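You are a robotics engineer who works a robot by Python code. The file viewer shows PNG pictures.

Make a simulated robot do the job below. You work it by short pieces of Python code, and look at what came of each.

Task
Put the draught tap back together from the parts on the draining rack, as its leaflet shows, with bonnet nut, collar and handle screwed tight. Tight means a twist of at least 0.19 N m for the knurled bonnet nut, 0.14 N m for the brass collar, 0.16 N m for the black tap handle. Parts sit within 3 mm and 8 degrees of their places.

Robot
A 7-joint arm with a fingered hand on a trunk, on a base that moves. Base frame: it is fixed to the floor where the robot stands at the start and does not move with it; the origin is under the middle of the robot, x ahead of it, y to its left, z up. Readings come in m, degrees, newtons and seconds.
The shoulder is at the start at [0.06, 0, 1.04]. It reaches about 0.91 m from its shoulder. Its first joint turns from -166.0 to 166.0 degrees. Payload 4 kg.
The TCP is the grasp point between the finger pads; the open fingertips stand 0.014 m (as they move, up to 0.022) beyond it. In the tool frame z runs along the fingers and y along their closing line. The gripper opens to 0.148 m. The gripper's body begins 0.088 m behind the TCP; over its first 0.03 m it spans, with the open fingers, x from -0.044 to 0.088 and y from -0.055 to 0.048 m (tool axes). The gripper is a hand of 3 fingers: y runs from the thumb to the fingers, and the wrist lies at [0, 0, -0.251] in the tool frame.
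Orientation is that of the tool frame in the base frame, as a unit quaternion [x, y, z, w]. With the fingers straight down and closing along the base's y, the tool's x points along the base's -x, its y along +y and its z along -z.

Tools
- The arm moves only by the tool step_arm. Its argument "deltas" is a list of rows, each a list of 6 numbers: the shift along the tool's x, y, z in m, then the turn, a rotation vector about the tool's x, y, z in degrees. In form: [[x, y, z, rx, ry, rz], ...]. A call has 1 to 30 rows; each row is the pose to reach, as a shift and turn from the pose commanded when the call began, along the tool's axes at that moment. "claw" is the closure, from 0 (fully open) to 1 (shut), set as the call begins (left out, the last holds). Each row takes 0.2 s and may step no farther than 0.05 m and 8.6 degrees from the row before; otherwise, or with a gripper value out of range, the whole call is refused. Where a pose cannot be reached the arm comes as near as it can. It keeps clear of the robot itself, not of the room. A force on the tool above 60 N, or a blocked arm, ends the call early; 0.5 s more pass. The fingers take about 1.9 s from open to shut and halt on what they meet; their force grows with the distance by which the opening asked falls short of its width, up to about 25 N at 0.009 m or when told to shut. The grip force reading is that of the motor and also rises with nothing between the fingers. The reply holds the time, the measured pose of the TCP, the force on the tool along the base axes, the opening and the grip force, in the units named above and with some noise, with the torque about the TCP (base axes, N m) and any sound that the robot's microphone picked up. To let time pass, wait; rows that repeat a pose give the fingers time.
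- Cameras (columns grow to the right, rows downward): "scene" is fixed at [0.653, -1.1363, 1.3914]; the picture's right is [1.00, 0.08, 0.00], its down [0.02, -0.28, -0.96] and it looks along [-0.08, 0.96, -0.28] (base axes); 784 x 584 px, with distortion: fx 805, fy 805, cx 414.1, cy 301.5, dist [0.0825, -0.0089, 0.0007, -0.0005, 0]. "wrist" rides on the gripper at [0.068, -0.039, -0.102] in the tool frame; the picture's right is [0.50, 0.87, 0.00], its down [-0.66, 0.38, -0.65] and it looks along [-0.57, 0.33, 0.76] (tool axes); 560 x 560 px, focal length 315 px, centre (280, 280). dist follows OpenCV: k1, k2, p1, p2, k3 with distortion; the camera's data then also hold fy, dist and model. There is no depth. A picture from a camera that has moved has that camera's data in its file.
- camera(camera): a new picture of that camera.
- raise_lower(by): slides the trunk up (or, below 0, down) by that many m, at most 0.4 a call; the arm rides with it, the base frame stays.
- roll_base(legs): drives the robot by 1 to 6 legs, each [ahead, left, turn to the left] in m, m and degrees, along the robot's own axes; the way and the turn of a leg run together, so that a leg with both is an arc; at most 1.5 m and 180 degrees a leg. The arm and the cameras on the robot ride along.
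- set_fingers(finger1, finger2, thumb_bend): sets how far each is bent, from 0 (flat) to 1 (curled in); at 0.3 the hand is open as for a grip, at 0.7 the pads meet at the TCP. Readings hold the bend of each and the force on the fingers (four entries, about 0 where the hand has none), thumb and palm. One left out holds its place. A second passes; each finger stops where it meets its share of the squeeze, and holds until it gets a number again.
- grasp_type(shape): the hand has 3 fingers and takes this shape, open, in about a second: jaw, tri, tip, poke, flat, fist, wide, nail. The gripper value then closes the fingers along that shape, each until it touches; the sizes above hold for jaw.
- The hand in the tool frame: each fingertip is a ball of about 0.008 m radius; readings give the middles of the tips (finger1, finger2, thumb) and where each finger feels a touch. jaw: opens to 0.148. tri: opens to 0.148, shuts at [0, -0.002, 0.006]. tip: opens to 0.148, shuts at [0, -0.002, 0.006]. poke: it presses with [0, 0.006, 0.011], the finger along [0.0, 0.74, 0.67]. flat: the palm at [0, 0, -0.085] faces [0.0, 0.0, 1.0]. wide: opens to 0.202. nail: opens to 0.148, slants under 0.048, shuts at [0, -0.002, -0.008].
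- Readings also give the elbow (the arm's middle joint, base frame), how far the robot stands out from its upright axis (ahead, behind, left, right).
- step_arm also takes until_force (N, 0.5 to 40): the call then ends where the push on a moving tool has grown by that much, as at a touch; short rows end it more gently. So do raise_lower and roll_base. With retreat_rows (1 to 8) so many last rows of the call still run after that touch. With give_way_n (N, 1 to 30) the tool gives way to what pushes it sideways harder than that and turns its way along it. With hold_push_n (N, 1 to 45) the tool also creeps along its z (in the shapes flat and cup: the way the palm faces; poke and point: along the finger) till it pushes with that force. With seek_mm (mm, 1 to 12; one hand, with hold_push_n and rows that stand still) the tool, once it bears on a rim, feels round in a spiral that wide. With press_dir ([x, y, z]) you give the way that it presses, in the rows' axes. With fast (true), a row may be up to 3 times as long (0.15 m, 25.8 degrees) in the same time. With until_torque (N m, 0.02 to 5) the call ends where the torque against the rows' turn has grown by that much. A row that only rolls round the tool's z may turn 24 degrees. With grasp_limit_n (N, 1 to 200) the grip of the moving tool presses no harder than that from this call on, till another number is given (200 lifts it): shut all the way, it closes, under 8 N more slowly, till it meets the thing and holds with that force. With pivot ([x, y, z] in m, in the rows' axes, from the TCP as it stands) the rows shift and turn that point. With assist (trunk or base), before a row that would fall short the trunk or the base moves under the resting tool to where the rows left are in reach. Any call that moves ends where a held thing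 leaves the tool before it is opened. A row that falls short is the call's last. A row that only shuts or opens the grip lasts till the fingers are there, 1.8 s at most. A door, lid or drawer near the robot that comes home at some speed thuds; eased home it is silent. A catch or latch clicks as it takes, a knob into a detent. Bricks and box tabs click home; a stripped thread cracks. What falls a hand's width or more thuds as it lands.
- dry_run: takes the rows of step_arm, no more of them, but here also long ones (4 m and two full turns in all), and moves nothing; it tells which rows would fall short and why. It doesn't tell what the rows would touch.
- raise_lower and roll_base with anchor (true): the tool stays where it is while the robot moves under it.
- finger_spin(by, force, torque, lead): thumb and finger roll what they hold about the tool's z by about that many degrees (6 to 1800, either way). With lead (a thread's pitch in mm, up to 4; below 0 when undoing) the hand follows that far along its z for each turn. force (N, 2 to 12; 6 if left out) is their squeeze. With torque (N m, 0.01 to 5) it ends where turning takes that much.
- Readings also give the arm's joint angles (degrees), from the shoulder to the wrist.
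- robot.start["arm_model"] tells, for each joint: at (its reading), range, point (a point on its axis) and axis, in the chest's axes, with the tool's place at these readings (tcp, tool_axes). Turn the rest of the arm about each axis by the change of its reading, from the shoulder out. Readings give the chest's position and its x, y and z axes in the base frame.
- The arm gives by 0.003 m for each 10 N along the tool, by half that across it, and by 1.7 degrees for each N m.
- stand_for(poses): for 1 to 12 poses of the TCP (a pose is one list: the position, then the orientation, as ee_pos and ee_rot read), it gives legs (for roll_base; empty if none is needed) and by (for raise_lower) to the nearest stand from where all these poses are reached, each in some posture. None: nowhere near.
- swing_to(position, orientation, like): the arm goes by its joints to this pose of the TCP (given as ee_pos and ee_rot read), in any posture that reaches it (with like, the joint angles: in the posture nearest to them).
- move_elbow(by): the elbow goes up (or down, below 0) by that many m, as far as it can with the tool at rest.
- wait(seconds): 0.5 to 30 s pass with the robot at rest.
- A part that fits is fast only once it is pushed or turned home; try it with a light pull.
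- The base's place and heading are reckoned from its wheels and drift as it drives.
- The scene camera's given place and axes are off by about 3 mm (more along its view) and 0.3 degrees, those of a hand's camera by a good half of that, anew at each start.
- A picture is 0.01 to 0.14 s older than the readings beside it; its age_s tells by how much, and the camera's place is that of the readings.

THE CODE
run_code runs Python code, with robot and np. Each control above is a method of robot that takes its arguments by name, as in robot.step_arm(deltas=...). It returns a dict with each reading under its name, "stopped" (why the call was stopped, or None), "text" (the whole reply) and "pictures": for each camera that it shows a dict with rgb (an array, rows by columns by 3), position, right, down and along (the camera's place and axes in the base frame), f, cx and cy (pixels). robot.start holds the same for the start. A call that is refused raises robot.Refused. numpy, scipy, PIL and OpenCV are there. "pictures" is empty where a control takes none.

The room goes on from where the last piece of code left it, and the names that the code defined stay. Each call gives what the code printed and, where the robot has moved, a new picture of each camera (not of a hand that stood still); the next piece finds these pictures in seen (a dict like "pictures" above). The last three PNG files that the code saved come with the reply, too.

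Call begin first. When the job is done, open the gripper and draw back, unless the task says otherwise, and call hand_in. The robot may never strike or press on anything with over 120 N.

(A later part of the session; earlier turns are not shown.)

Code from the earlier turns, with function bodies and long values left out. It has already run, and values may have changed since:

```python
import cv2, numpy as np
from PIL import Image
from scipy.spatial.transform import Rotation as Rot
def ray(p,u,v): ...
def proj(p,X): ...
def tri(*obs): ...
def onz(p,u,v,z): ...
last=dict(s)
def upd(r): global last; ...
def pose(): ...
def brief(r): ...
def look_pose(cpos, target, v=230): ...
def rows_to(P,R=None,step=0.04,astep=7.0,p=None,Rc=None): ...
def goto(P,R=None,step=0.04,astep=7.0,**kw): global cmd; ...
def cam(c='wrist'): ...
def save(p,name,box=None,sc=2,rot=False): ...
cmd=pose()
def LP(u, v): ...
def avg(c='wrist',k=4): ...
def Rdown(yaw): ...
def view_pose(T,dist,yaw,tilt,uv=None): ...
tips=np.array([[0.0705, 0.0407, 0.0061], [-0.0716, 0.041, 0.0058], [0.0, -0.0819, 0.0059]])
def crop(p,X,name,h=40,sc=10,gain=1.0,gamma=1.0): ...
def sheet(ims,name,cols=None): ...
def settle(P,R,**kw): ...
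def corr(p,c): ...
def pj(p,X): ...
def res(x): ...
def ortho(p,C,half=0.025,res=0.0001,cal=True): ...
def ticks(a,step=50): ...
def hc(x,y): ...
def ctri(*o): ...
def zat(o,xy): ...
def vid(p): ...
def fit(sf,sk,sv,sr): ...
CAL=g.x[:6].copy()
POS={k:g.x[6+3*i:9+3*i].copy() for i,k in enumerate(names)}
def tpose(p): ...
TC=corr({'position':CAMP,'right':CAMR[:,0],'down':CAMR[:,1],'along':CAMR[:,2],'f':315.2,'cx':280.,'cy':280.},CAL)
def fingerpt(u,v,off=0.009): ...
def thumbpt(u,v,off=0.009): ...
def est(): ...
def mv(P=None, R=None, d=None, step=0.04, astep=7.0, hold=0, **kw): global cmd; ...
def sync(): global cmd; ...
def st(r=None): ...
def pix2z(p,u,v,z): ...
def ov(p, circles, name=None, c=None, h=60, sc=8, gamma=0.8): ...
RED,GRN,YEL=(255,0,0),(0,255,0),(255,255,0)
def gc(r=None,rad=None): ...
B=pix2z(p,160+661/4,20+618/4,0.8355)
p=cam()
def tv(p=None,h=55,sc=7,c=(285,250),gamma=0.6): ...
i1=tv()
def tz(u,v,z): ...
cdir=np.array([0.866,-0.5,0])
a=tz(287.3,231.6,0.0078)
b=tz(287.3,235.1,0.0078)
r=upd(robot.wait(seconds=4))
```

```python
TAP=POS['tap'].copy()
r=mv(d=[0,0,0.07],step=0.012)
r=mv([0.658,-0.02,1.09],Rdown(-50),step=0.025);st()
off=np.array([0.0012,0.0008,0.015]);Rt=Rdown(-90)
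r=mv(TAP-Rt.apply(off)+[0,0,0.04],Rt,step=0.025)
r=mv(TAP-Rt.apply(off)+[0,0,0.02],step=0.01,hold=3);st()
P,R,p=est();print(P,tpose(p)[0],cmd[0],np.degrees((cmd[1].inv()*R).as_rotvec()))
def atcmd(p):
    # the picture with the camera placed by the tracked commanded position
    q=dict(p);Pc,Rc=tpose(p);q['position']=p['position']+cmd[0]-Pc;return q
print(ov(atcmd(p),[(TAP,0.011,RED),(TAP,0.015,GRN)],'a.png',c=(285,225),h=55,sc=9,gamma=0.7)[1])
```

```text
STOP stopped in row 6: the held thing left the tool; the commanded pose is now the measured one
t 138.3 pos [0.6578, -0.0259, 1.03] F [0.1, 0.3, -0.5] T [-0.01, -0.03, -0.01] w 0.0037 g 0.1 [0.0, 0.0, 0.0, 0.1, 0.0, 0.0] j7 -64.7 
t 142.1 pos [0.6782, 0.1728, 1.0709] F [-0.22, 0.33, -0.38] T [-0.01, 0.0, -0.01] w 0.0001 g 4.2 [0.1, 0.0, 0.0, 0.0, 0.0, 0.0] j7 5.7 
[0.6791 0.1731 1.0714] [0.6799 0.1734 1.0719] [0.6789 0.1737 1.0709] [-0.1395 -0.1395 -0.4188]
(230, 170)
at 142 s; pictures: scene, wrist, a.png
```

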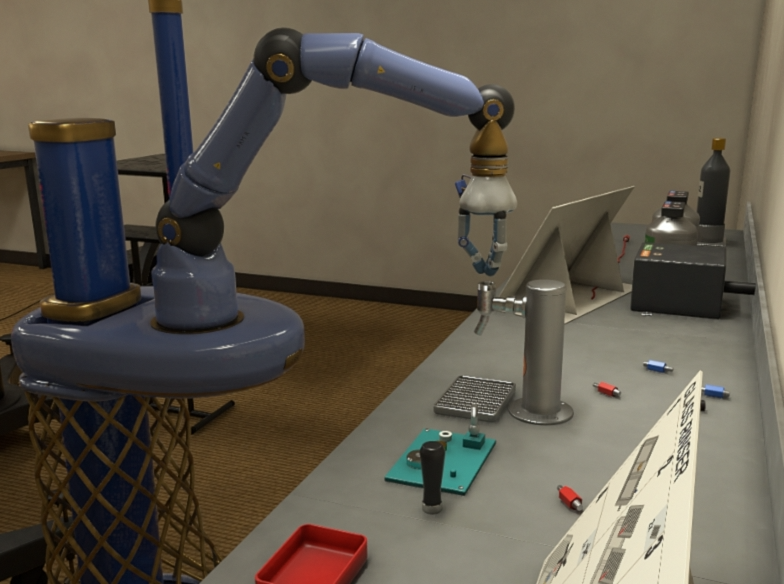

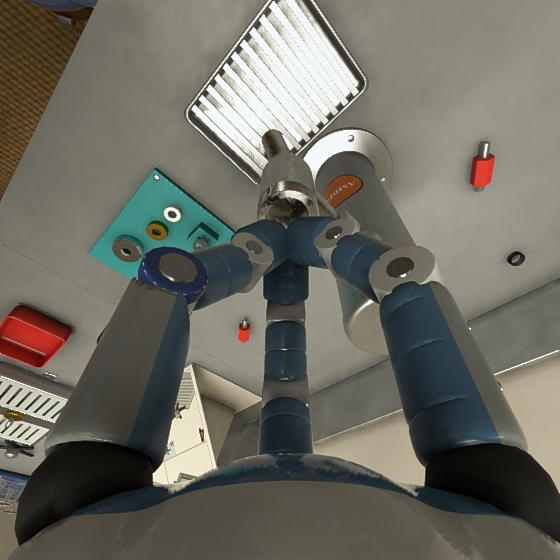

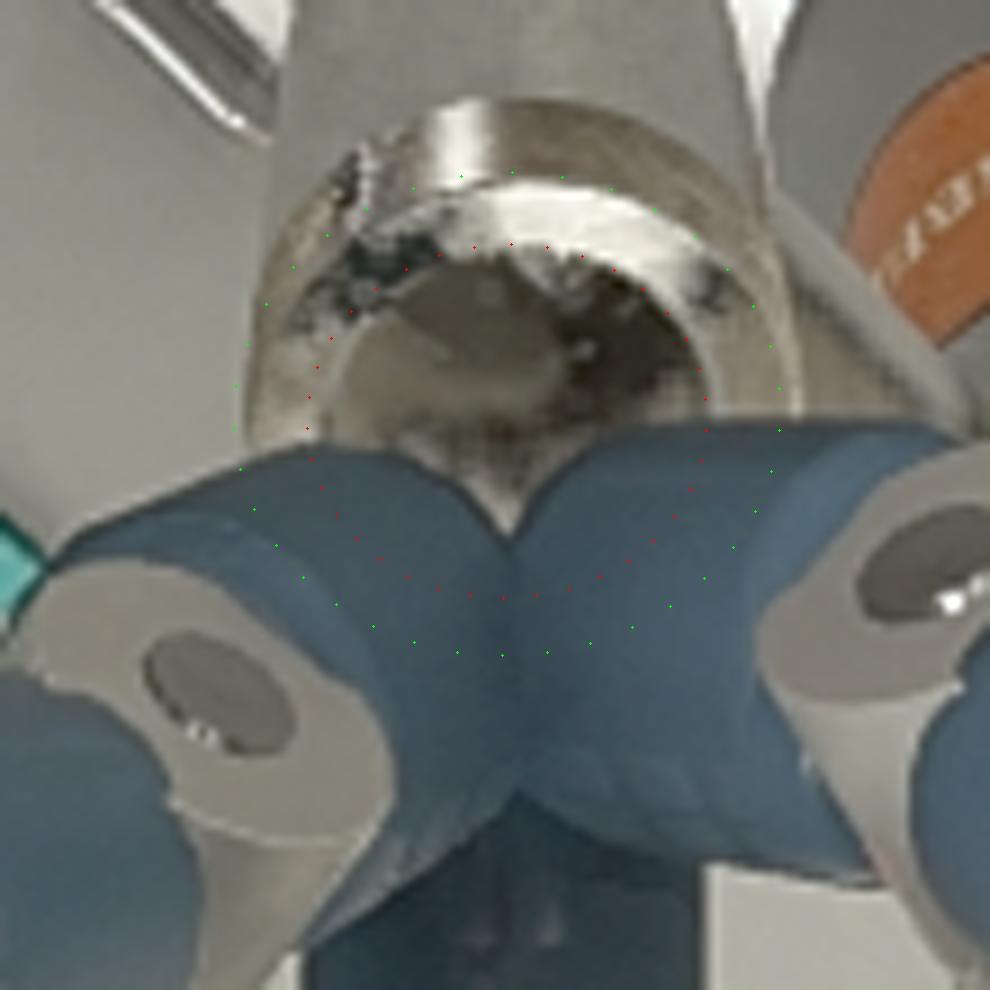

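```python
class Halt(Exception): pass
_mv=mv
def mv(*a,ok=False,**kw):
    r=_mv(*a,**kw)
    if r['stopped'] and not(ok and 'left the tool' not in r['stopped']): st(r);raise Halt(r['stopped'])
    return r
p=avg();print(pix2z(p,516,259,0.825))
sp=avg('scene')
print(tri((corr(p,CAL),516,259),(sp,702,405)))
sheet([tv(p,h=30,sc=12,c=(516,259)),tv(sp,h=30,sc=12,c=(702,405)),tv(sp,h=60,sc=6,c=(445,455))],'a.png')
```

```text
[1.0565 0.1776 0.825 ]
(array([1.0377, 0.1793, 0.8345]), [0.0049, 0.0049])
at 142 s; pictures: none, as the robot has not moved
```

View /workdir/runs/start0/a.png

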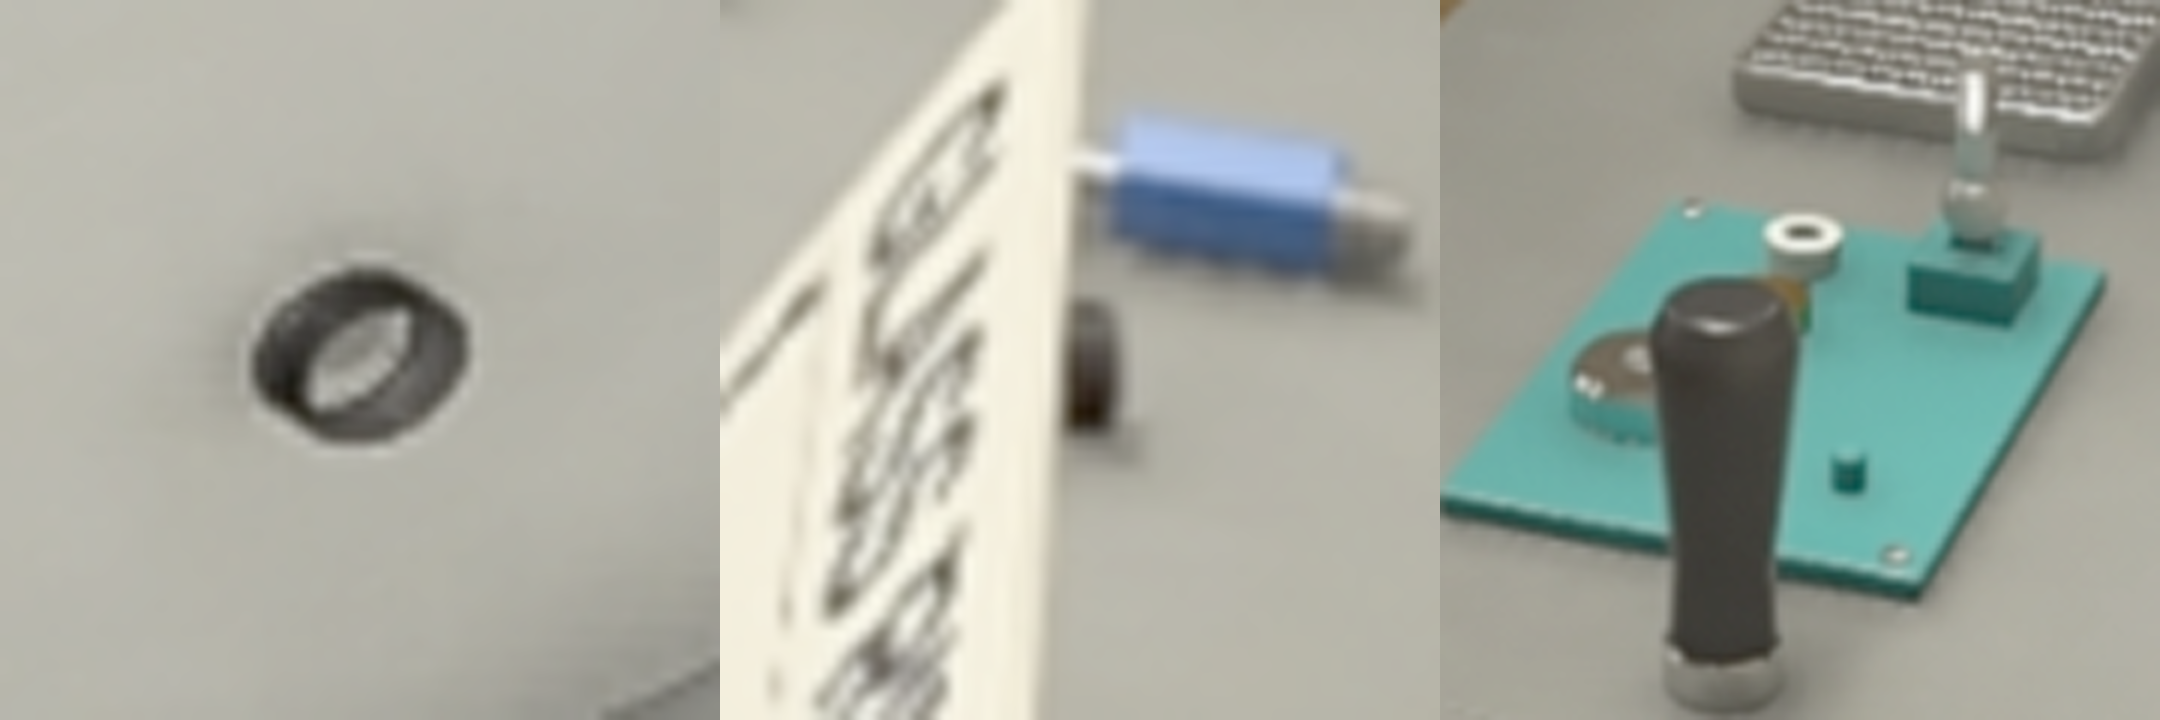

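```python
E0=np.array([0.4847,0.1516,0]);N=np.array([0.963,-0.268,0]);Tt=np.array([0.268,0.963,0])
def DL(depth,lat,z): return E0+depth*N+(lat-0.034)*Tt+[0,0,z]
def dl(X): return round(float((X-E0)@N),3),round(float((X-E0)@Tt+0.034),3)
print(dl(np.array([0.1094,0.2192,0])),dl(np.array([1.048,0.178,0])),dl(TAP))
r=mv(d=[0,0,0.1],claw=0.3)
P,R=look_pose(DL(-0.2,0.28,1.22),DL(0.1,0.45,0.1),v=170);print(P,R.apply([0,0,1]))
print(robot.dry_run(deltas=rows_to(P,R))['text'])
```

```text
(-0.38, -0.001) (0.535, 0.21) (0.182, 0.109)
[0.4259 0.459  1.1123] [-0.0741 -0.0186 -0.9971]
every row is in reach
fingertips at the last pose, as now bent (base frame): [[0.382, 0.499, 1.11], [0.481, 0.471, 1.102], [0.407, 0.399, 1.11]]
at 143 s; pictures: scene, wrist
```

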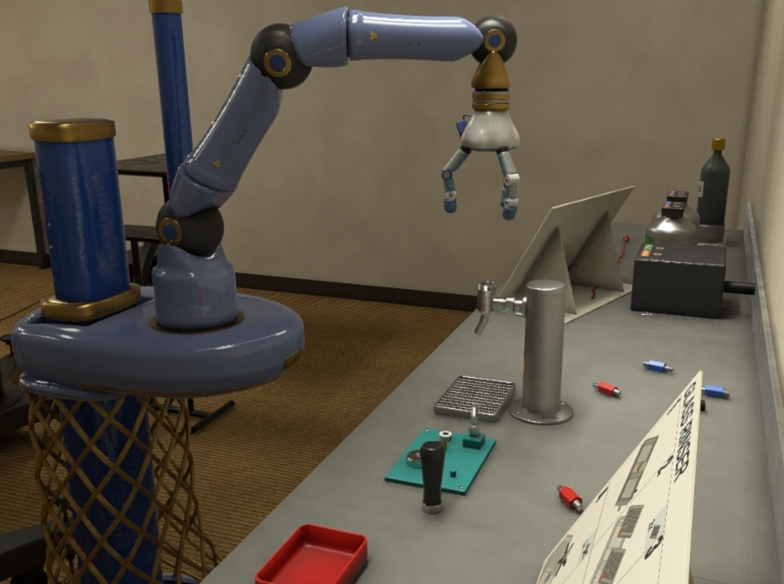

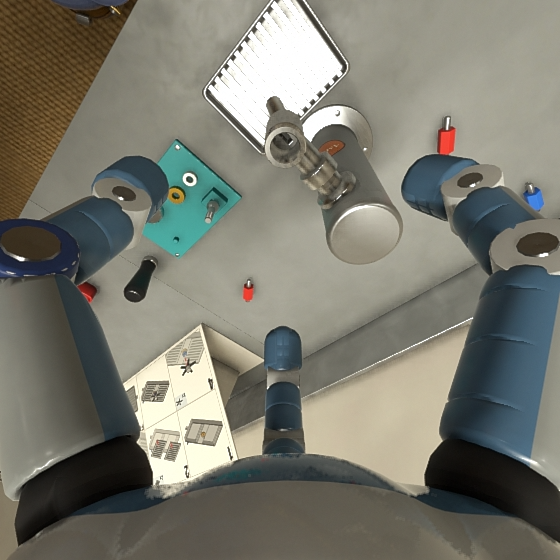

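```python
r=mv(P,R,claw=0.0,hold=2);st()
p=cam();q=corr(p,CAL)
a=((p['rgb']/255.)**0.7*255).astype(np.uint8).copy()
t=np.linspace(0,2*np.pi,60)
for z,col in[(0.0,RED)]:
    for u,v in pj(q,DL(-0.28,0.32,z)+0.34*np.stack([np.cos(t),np.sin(t),0*t],1)): cv2.circle(a,(int(u),int(v)),1,col,-1)
Image.fromarray(a).resize((1000,1000)).rotate(180).save('a.png')
```

```text
t 145.9 pos [0.4222, 0.4572, 1.1116] F [-0.53, 0.54, -0.37] T [0.01, 0.01, 0.01] w 0.1479 g 0.1 [0.0, 0.1, 0.0, 0.0, 0.0, 0.0] j7 -25.4
at 146 s; pictures: scene, wrist, a.png
```

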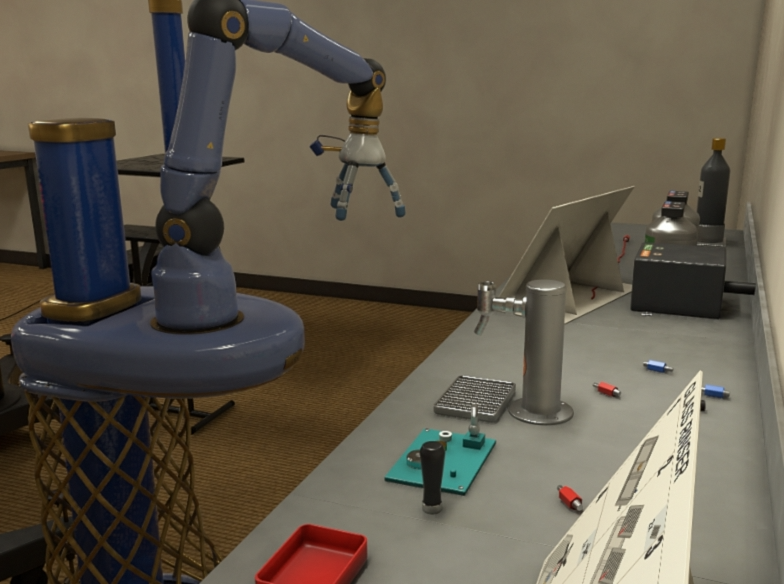

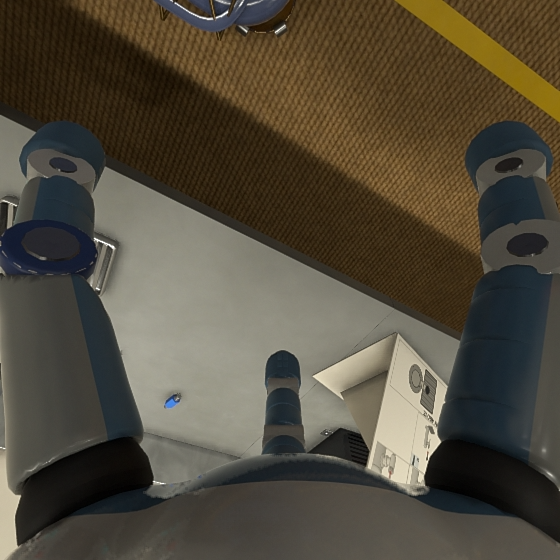

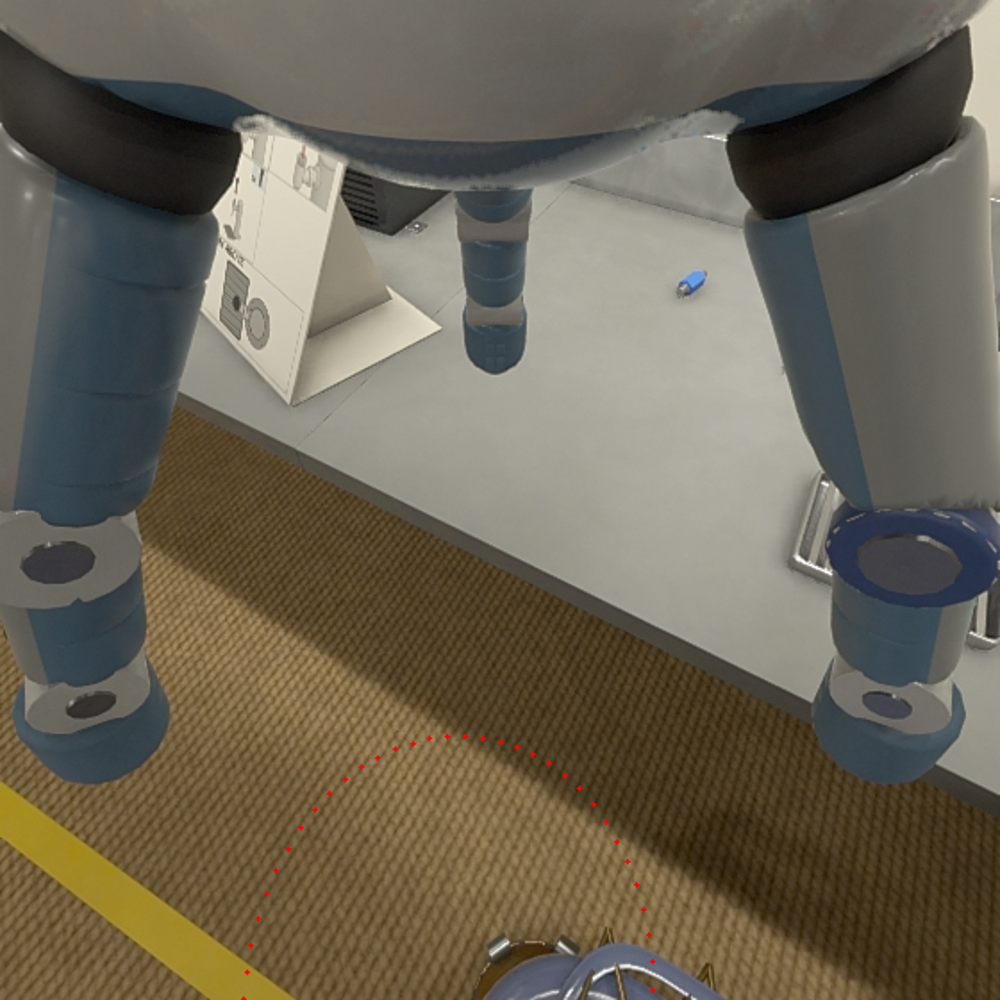

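```python
r=mv(DL(0.05,0.05,1.16),Rdown(-45));st()
r=upd(robot.roll_base(legs=[[0,0.32,0]]));print(r['stopped'],r['robot x, y, heading'],dl(np.r_[r['robot x, y, heading'][:2],0]))
r=upd(robot.roll_base(legs=[[0.09,0,0]]));print(r['stopped'],r['robot x, y, heading'],dl(np.r_[r['robot x, y, heading'][:2],0]))
sync();print(cmd[0],r['joint angles'])
```

```text
t 148.2 pos [0.535, 0.1526, 1.1598] F [0.0, 0.0, -0.1] T [-0.03, 0.01, -0.02] w 0.1479 g 0.0 [0.0, 0.0, 0.0, 0.0, 0.0, 0.1] j7 -52.2 
None [0.193, 0.5199, -15.5] (-0.38, 0.31)
None [0.2763, 0.4976, -15.3] (-0.293, 0.311)
[0.7039 0.4314 1.1607] [16.1, 2.5, 24.6, 101.8, -1.3, 76.1, -52.2]
at 152 s; pictures: scene, wrist
```

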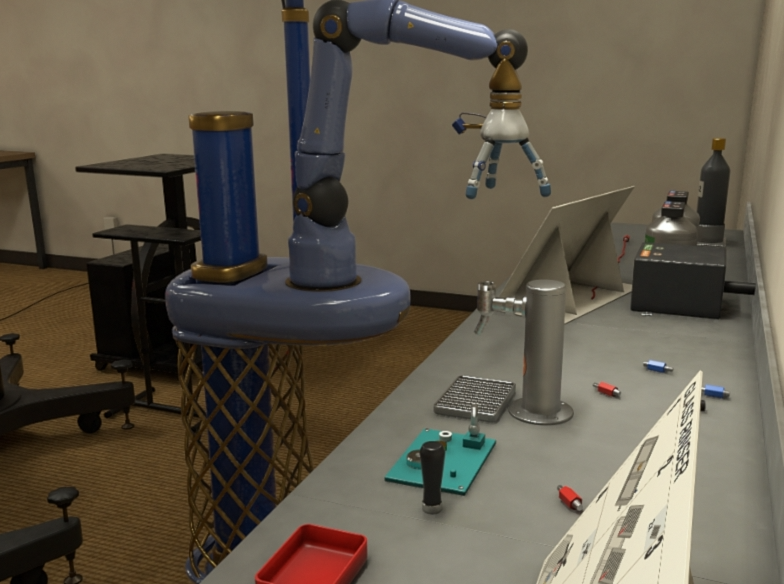

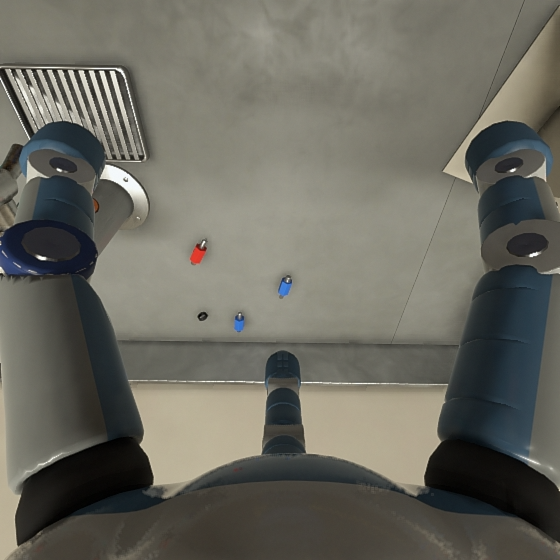

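```python
p=cam()
for nm,uv,z in[('ring',(202.5,316.5),0.829),('red',(199,253),0.828),('blue1',(285,287),0.828),('blue2',(239,323),0.828),('wall',(240,342),0.82),('flange',(150,200),0.82)]:
    X=pix2z(p,*uv,z);print(nm,X,dl(X))
RG=pix2z(p,202.5,316.5,0.829)
r=upd(robot.grasp_type(shape='poke'));print(r['text'])
save(cam(),'b.png',sc=1.3)
upd(robot.grasp_type(shape='tip'))
P,R=look_pose(DL(0.37,0.26,1.03),RG,v=200);print(P,R.apply([0,0,1]),P+R.apply(tips))
print(robot.dry_run(deltas=rows_to(P,R))['text'])
```

```text
ring [1.0452 0.1785 0.829 ] (0.533, 0.21)
red [0.8975 0.2367 0.828 ] (0.375, 0.227)
blue1 [1.0095 0.3597 0.828 ] (0.45, 0.375)
blue2 [1.0832 0.2431 0.828 ] (0.552, 0.283)
wall [1.1525 0.2202 0.82  ] (0.625, 0.279)
flange [0.7915 0.2014 0.82  ] (0.282, 0.164)
time_s: 153.6
ee_pos: [0.7038, 0.4304, 1.1607]
ee_rot: [0.378, 0.926, -0.002, -0.002]
contact_force: [0.5, -0.1, -1.7]
ft_torque: [-0.02, -0.01, -0.01]
gripper_width: 0.0002
finger_force: 0.0
shape: poke
bend: [0.78, 0.78, 0.93]
finger forces: [0.0, 0.0, 0.0, 0.0, 0.0, 0.0]
fingertips: [[0.0144, 0.0092, -0.0311], [-0.0153, 0.0087, -0.0302], [-0.0004, 0.0032, 0.0047]]
joint angles: [16.1, 2.5, 24.6, 101.8, -1.3, 76.0, -52.2]
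elbow: [0.3833, 0.4675, 1.4561]
trunk travel left (down, up): [-0.555, 0.035]
robot x, y, heading: [0.2762, 0.4976, -15.3]
stands out: [0.506, 0.337, 0.325, 0.319]
chest position: [0.2781, 0.4997, 1.1193]
chest axes: [[0.964, -0.266, 0.0], [0.266, 0.964, -0.0001], [0.0, 0.0001, 1.0]]
[0.9859 0.2163 0.9495] [ 0.2009 -0.1283 -0.9712] [[0.9917 0.2962 0.9339]
 [1.0545 0.1722 0.9636]
 [0.9154 0.1771 0.934 ]]
every row is in reach
fingertips at the last pose, as now bent (base frame): [[0.992, 0.294, 0.932], [1.052, 0.173, 0.961], [0.918, 0.178, 0.932]]
at 155 s; pictures: scene, wrist, b.png
```

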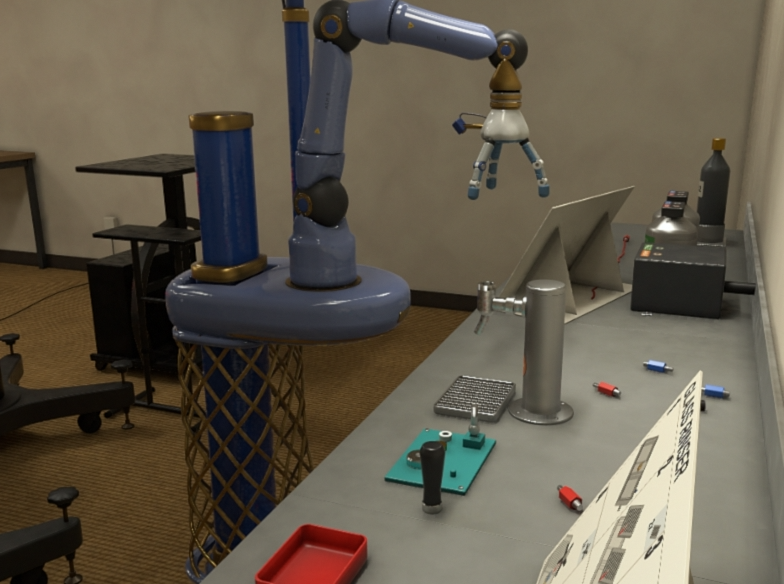

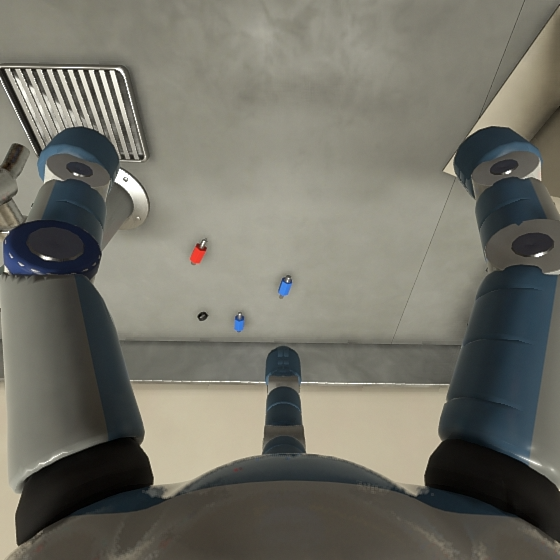

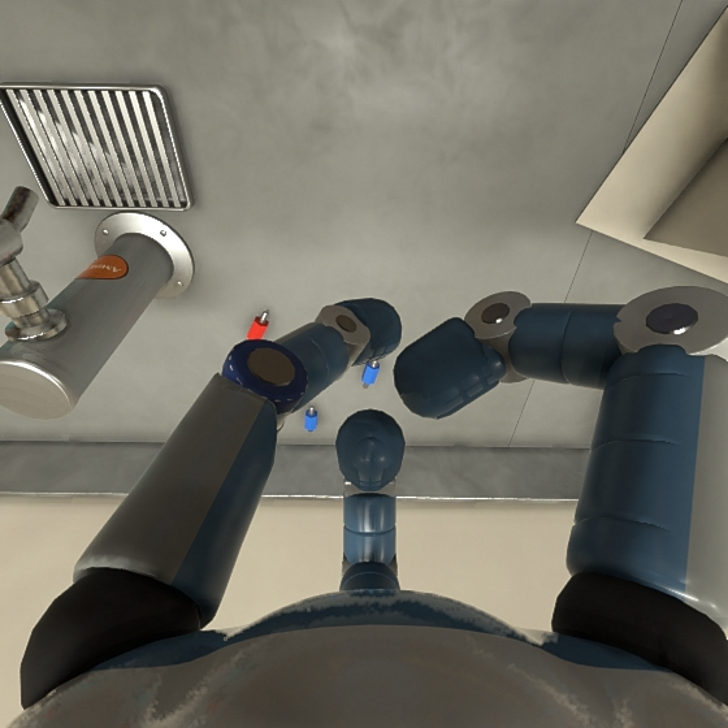

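```python
sync()
r=mv(DL(0.40,0.28,1.08),R,step=0.03)
r=mv(P,R,step=0.025,hold=3);st();print(r['joint angles'],r['elbow'],r['chest position'])
p=avg();Q1=p
I,o=ov(p,[(RG,0.0,RED)],'a.png',h=35,sc=12);print(o)
```

```text
t 159.1 pos [0.9851, 0.2156, 0.9488] F [0.08, -0.09, 0.28] T [0.03, -0.02, 0.0] w 0.1473 g 0.1 [0.0, 0.0, 0.1, 0.1, 0.0, 0.1] j7 -43.3 
[10.3, 65.5, 13.7, 37.9, -16.7, 64.5, -43.3] [0.626, 0.3502, 1.2252] [0.2775, 0.4979, 1.1194]
(247, 166)
at 159 s; pictures: scene, wrist, a.png
```

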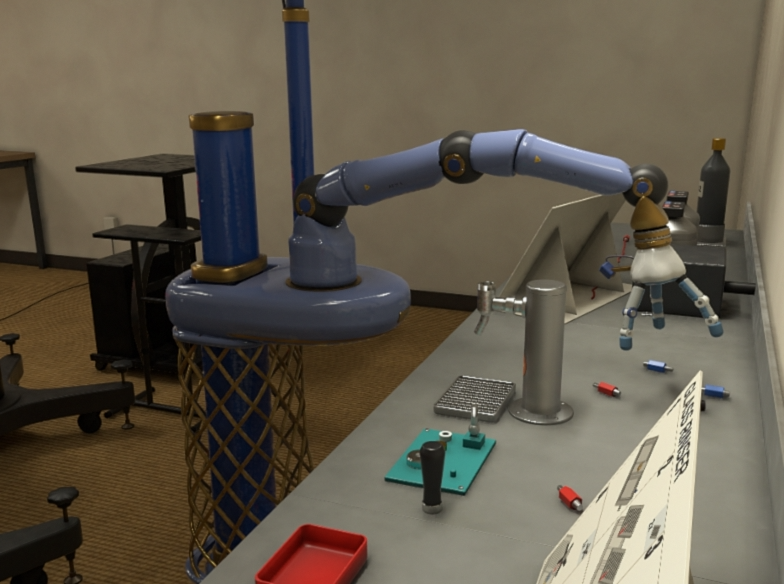

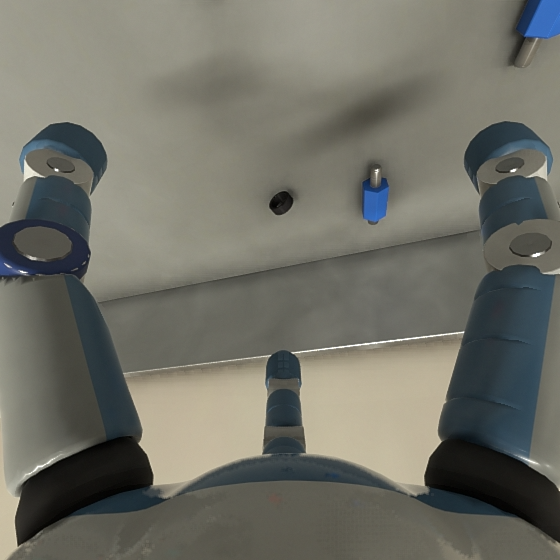

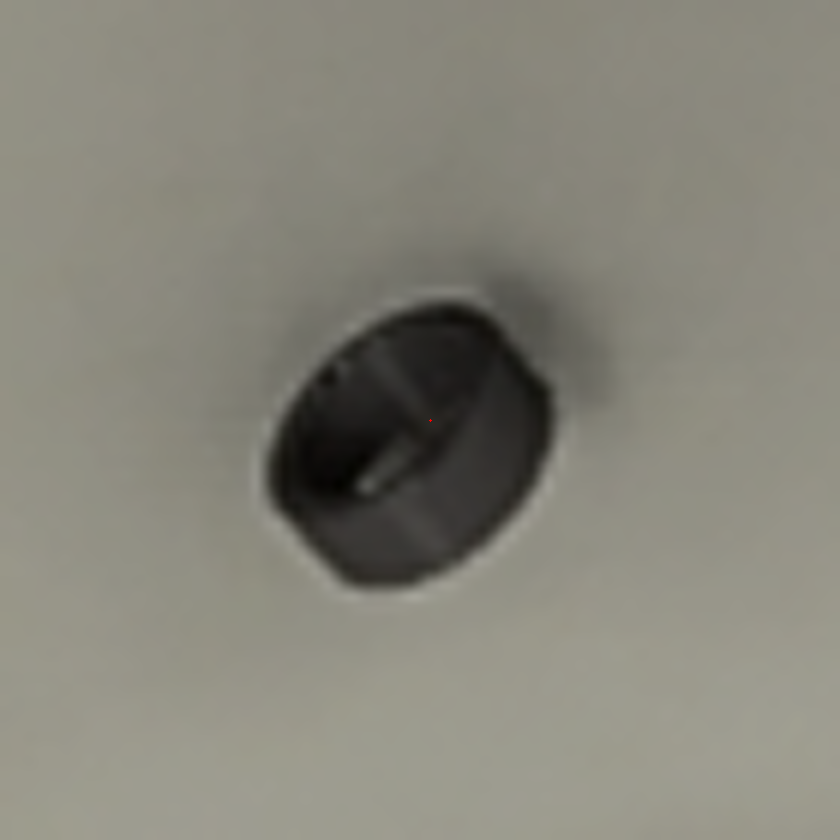

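```python
RG=pix2z(p,247+411/12,166+446/12,0.8295)
a=pix2z(p,247+382/12,166+408/12,0.8295);b=pix2z(p,247+440/12,166+484/12,0.8295)
print(RG,b-a,np.degrees(np.arctan2(*(b-a)[1::-1])))
def Rtilt(yaw,az,tilt):
    ax=np.array([np.sin(np.radians(az)),-np.cos(np.radians(az)),0])
    return Rot.from_rotvec(ax*np.radians(tilt))*Rdown(yaw)
TB=np.array([-0.0004,0.0032,0.0047])
def rel(P,R): return list(map(float,np.r_[cmd[1].inv().apply(P-cmd[0]),np.degrees((cmd[1].inv()*R).as_rotvec())]))
for yaw,tilt in[(60,32),(60,36),(50,34),(40,34)]:
    R=Rtilt(yaw,-23,tilt)
    print(yaw,tilt,R.apply([0,0,1]),robot.dry_run(deltas=[rel(DL(0.42,0.26,0.95),Rtilt(0,-23,tilt)),rel(DL(0.45,0.25,0.93),R),rel(RG+[0.018,0,0.03]-R.apply(TB),R),rel(RG+[0.018,0,0.004]-R.apply(TB),R)])['text'])
```

```text
[1.0459 0.1764 0.8295] [ 0.0078 -0.0003  0.    ] -1.8967124960586321
60 32 [ 0.4878 -0.2071 -0.848 ] every row is in reach
fingertips at the last pose, as now bent (base frame): [[1.002, 0.13, 0.808], [1.07, 0.254, 0.817], [1.126, 0.138, 0.877]]
60 36 [ 0.5411 -0.2297 -0.809 ] every row is in reach
fingertips at the last pose, as now bent (base frame): [[1.003, 0.129, 0.805], [1.071, 0.254, 0.815], [1.123, 0.139, 0.882]]
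50 34 [ 0.5147 -0.2185 -0.829 ] every row is in reach
fingertips at the last pose, as now bent (base frame): [[0.998, 0.142, 0.8], [1.083, 0.253, 0.823], [1.116, 0.126, 0.878]]
40 34 [ 0.5147 -0.2185 -0.829 ] every row is in reach
fingertips at the last pose, as now bent (base frame): [[0.995, 0.154, 0.795], [1.094, 0.25, 0.831], [1.106, 0.115, 0.874]]
at 159 s; pictures: scene, wrist
```

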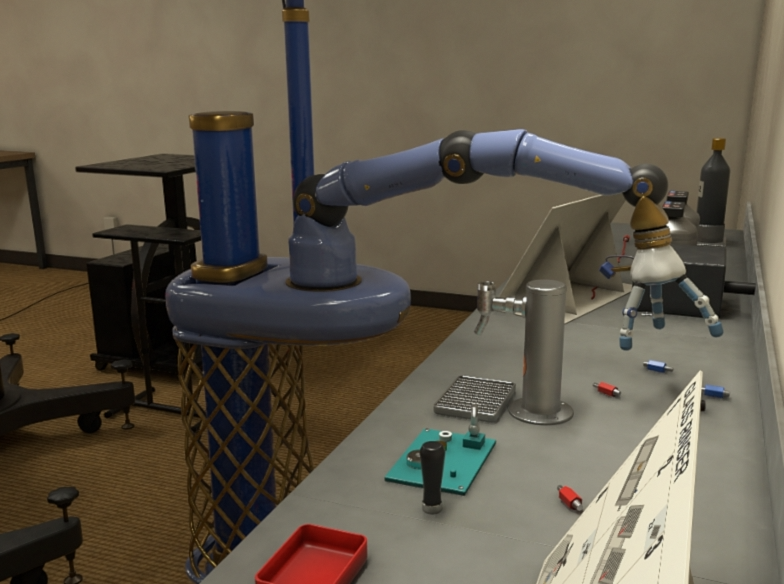

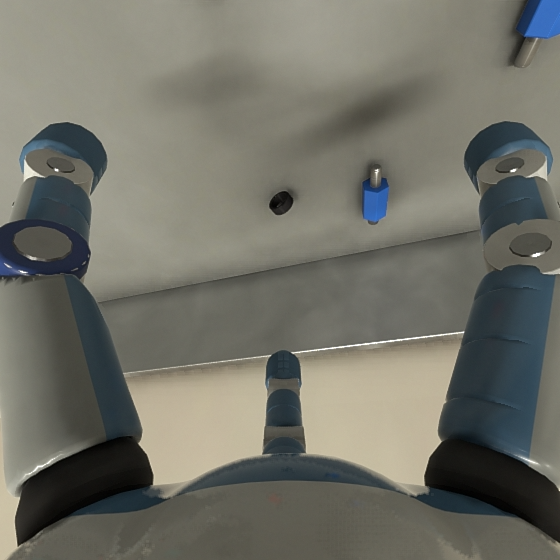

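```python
r=mv(DL(0.44,0.26,0.98),step=0.03)
r=upd(robot.grasp_type(shape='poke'))
RP=Rtilt(60,-23,32)
r=mv(DL(0.47,0.25,0.96),Rtilt(0,-23,28));print(r['joint angles'])
r=mv(DL(0.50,0.23,0.93),RP,hold=2);print(r['joint angles'],r['elbow'])
r=mv(RG+[0.018,0,0.04]-RP.apply(TB),RP,step=0.012,hold=3);st();print(r['joint angles'],r['elbow'],r['fingertips'])
P,R,p=est();print(P,cmd[0],np.degrees((cmd[1].inv()*R).as_rotvec()))
I,o=ov(p,[(RG,0.0,RED),(P+R.apply(TB),0.008,GRN)],'a.png',h=70,sc=6);print(o)
```

```text
[17.6, 53.2, 23.8, 67.4, -32.2, 36.7, -91.3]
[22.3, 61.9, 33.1, 61.4, -47.8, 35.5, -145.2] [0.5948, 0.3091, 1.2533]
t 168.7 pos [1.0632, 0.1741, 0.8729] F [-0.01, -0.32, 0.34] T [0.03, -0.01, -0.01] w 0.0 g 0.0 [0.0, 0.0, 0.0, 0.1, 0.1, 0.0] j7 -159.7 
[16.0, 81.3, 37.0, 29.4, -45.3, 43.7, -159.7] [0.6358, 0.3255, 1.1431] [[0.0161, 0.0097, -0.0331], [-0.016, 0.0096, -0.0319], [-0.0003, 0.0, 0.0059]]
[1.063  0.1748 0.8738] [1.0638 0.1756 0.8751] [ 0.1223  0.0905 -0.0131]
(286, 170)
at 169 s; pictures: scene, wrist, a.png
```

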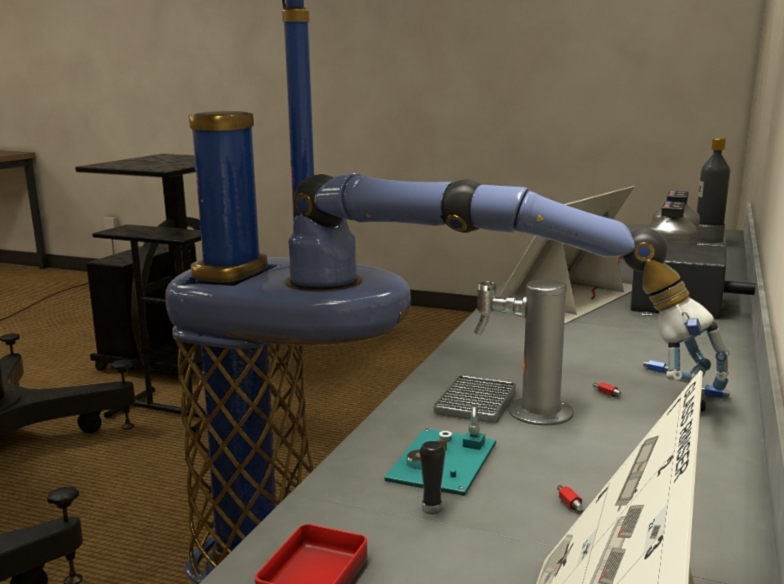

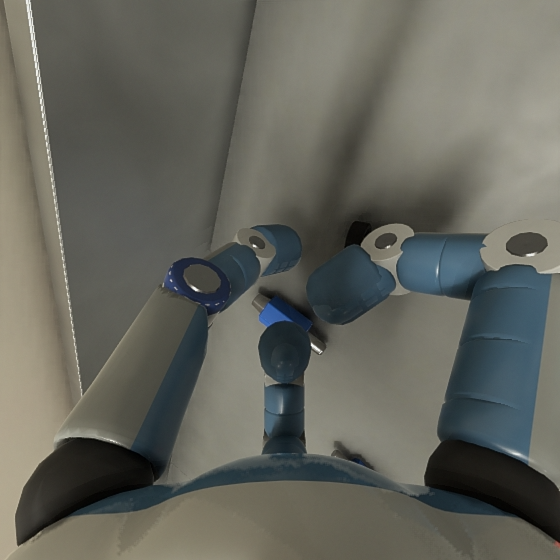

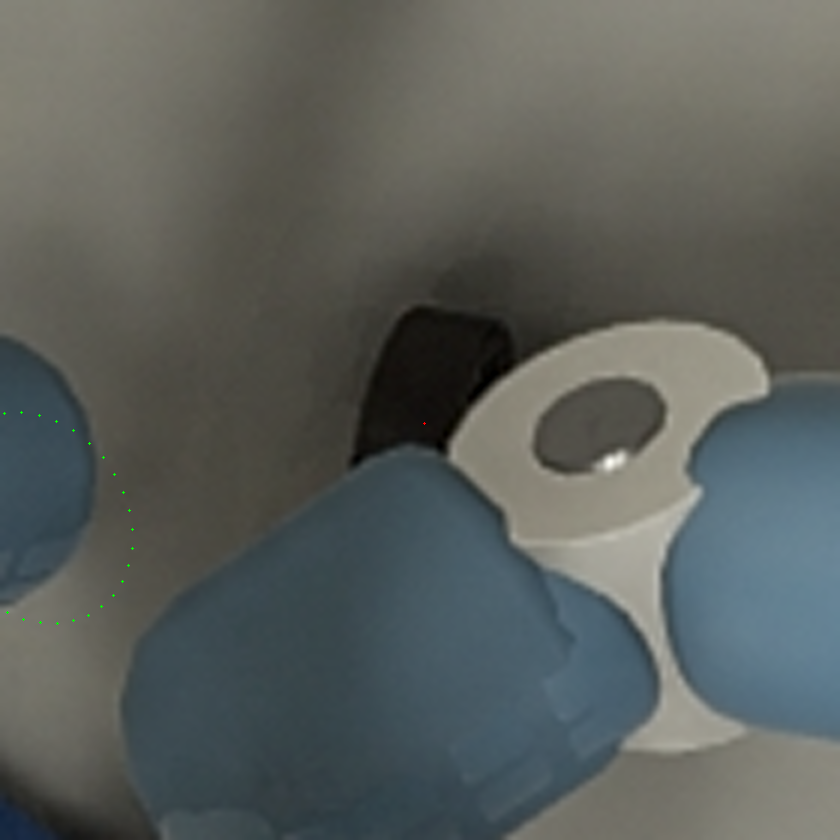

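```python
TB=np.array([-0.0003,0.0,0.0059])
r=mv(RG+[0.018,0,0.0105]-RP.apply(TB),RP,step=0.005,hold=2,until_force=2);st()
i1=tv(h=70,sc=5,c=(310,240))
r=mv(d=[-0.009,0,0],step=0.001,hold=2);st()
i2=tv(h=70,sc=5,c=(310,240))
r=mv(d=[-0.008,0,0],step=0.001,hold=4);st()
i3=tv(h=70,sc=5,c=(310,240))
sheet([i1,i2,i3],'a.png')
```

```text
t 170.7 pos [1.0588, 0.1774, 0.8442] F [-0.27, 0.01, 0.17] T [0.02, 0.01, 0.0] w 0.0 g 0.0 [0.1, 0.0, 0.0, 0.1, 0.0, 0.0] j7 -158.4 
t 173.0 pos [1.0506, 0.177, 0.8455] F [0.22, 0.09, -0.4] T [-0.02, -0.02, -0.02] w 0.0 g 0.0 [0.1, 0.0, 0.0, 0.0, 0.1, 0.1] j7 -155.2 
t 175.7 pos [1.0433, 0.1769, 0.8433] F [0.19, 0.09, 0.21] T [0.0, 0.02, 0.02] w 0.0 g 0.0 [0.0, 0.1, 0.0, 0.0, 0.0, 0.0] j7 -152.8
at 176 s; pictures: scene, wrist
```

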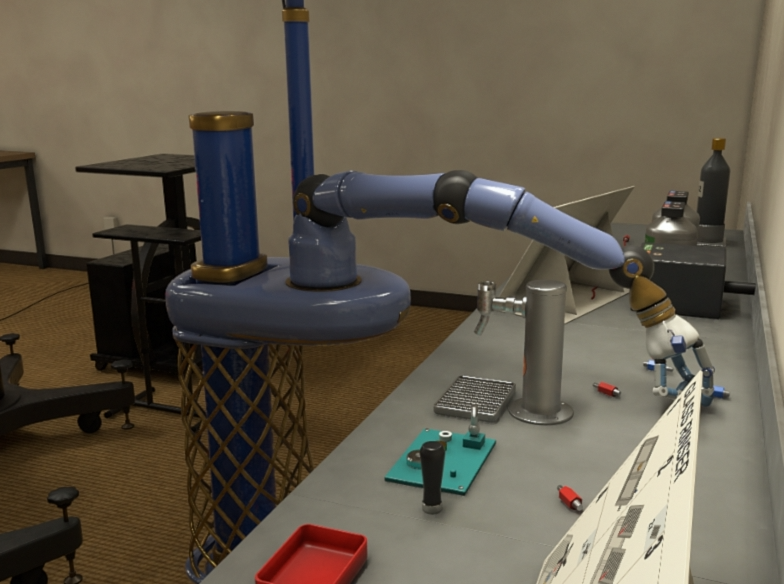

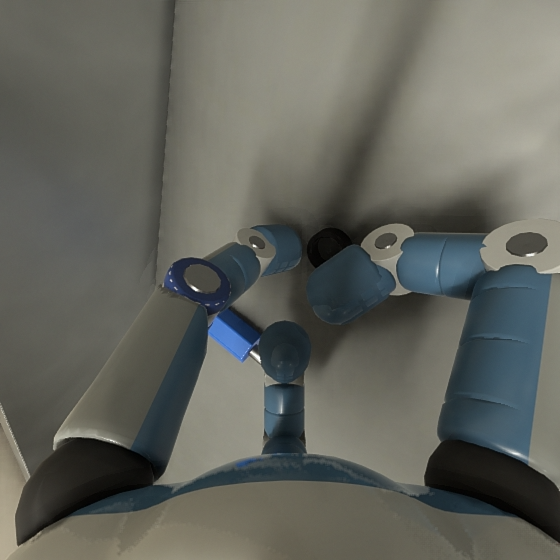

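```python
print(last['joint angles'],last['elbow'])
p=avg()
X=pix2z(p,329,250,0.827);print(X,cmd[0]+RP.apply(TB))
I,o=ov(p,[(X,0.0095,RED),(X,0.0073,GRN),(X-[0,0,0.007],0.0095,YEL)],None,h=40,sc=9,gamma=0.5);print(o)
sheet([i1,i2,I],'b.png')
```

```text
[19.3, 77.8, 33.0, 43.2, -47.4, 35.1, -152.8] [0.6226, 0.305, 1.1608]
[1.0302 0.1736 0.827 ] [1.0469 0.1764 0.84  ]
(289, 210)
at 176 s; pictures: none, as the robot has not moved
```

View /workdir/runs/start0/b.png

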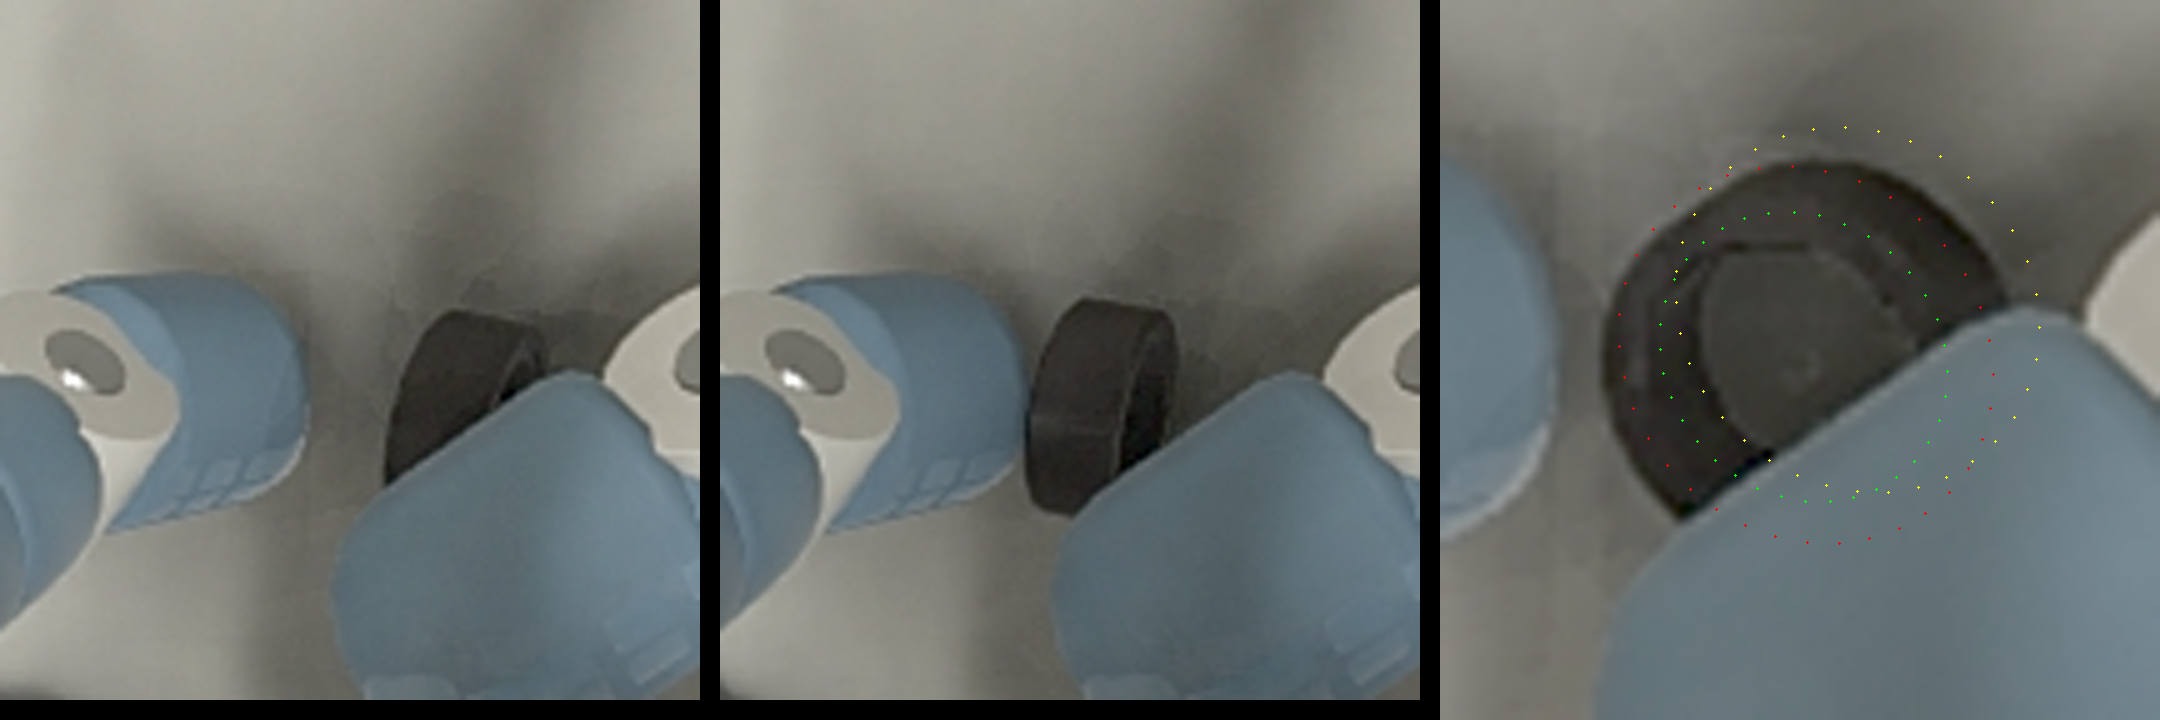

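```python
X=pix2z(atcmd(p),327.1,253.1,0.827);X2=pix2z(p,327.1,253.1,0.827);print(X,X2)
X=(X+X2)/2
r=mv(np.r_[X[:2],0.841]-RP.apply(TB),step=0.005,hold=2)
i1=tv(h=60,sc=5,c=(295,240),gamma=0.5)
r=mv(d=[0,0,-0.014],step=0.001,until_force=1.5,ok=True);st()
r=upd(robot.wait(seconds=0.6));st()
ball=cmd[0]+cmd[1].apply(TB);print(ball)
i2=tv(h=60,sc=5,c=(295,240),gamma=0.5)
sheet([i1,i2],'a.png')
```

```text
[1.0323 0.1768 0.827 ] [1.0308 0.1752 0.827 ]
STOP stopped in row 12: the force on the tool changed by as much as was asked; the commanded pose now lies on the row's line, as far along as the tool got
t 180.0 pos [1.0268, 0.176, 0.8362] F [-0.1, 0.1, 1.4] T [-0.01, 0.0, -0.03] w 0.0 g 0.1 [0.0, 0.0, 0.0, 0.0, 1.8, 0.0] j7 -149.2 
t 180.6 pos [1.0268, 0.176, 0.8362] F [-0.11, 0.11, 0.7] T [0.01, -0.02, -0.02] w 0.0 g 0.0 [0.1, 0.0, 0.0, 0.0, 1.6, 0.0] j7 -149.2 
[1.0307 0.1759 0.8313]
at 181 s; pictures: scene, wrist, a.png
```

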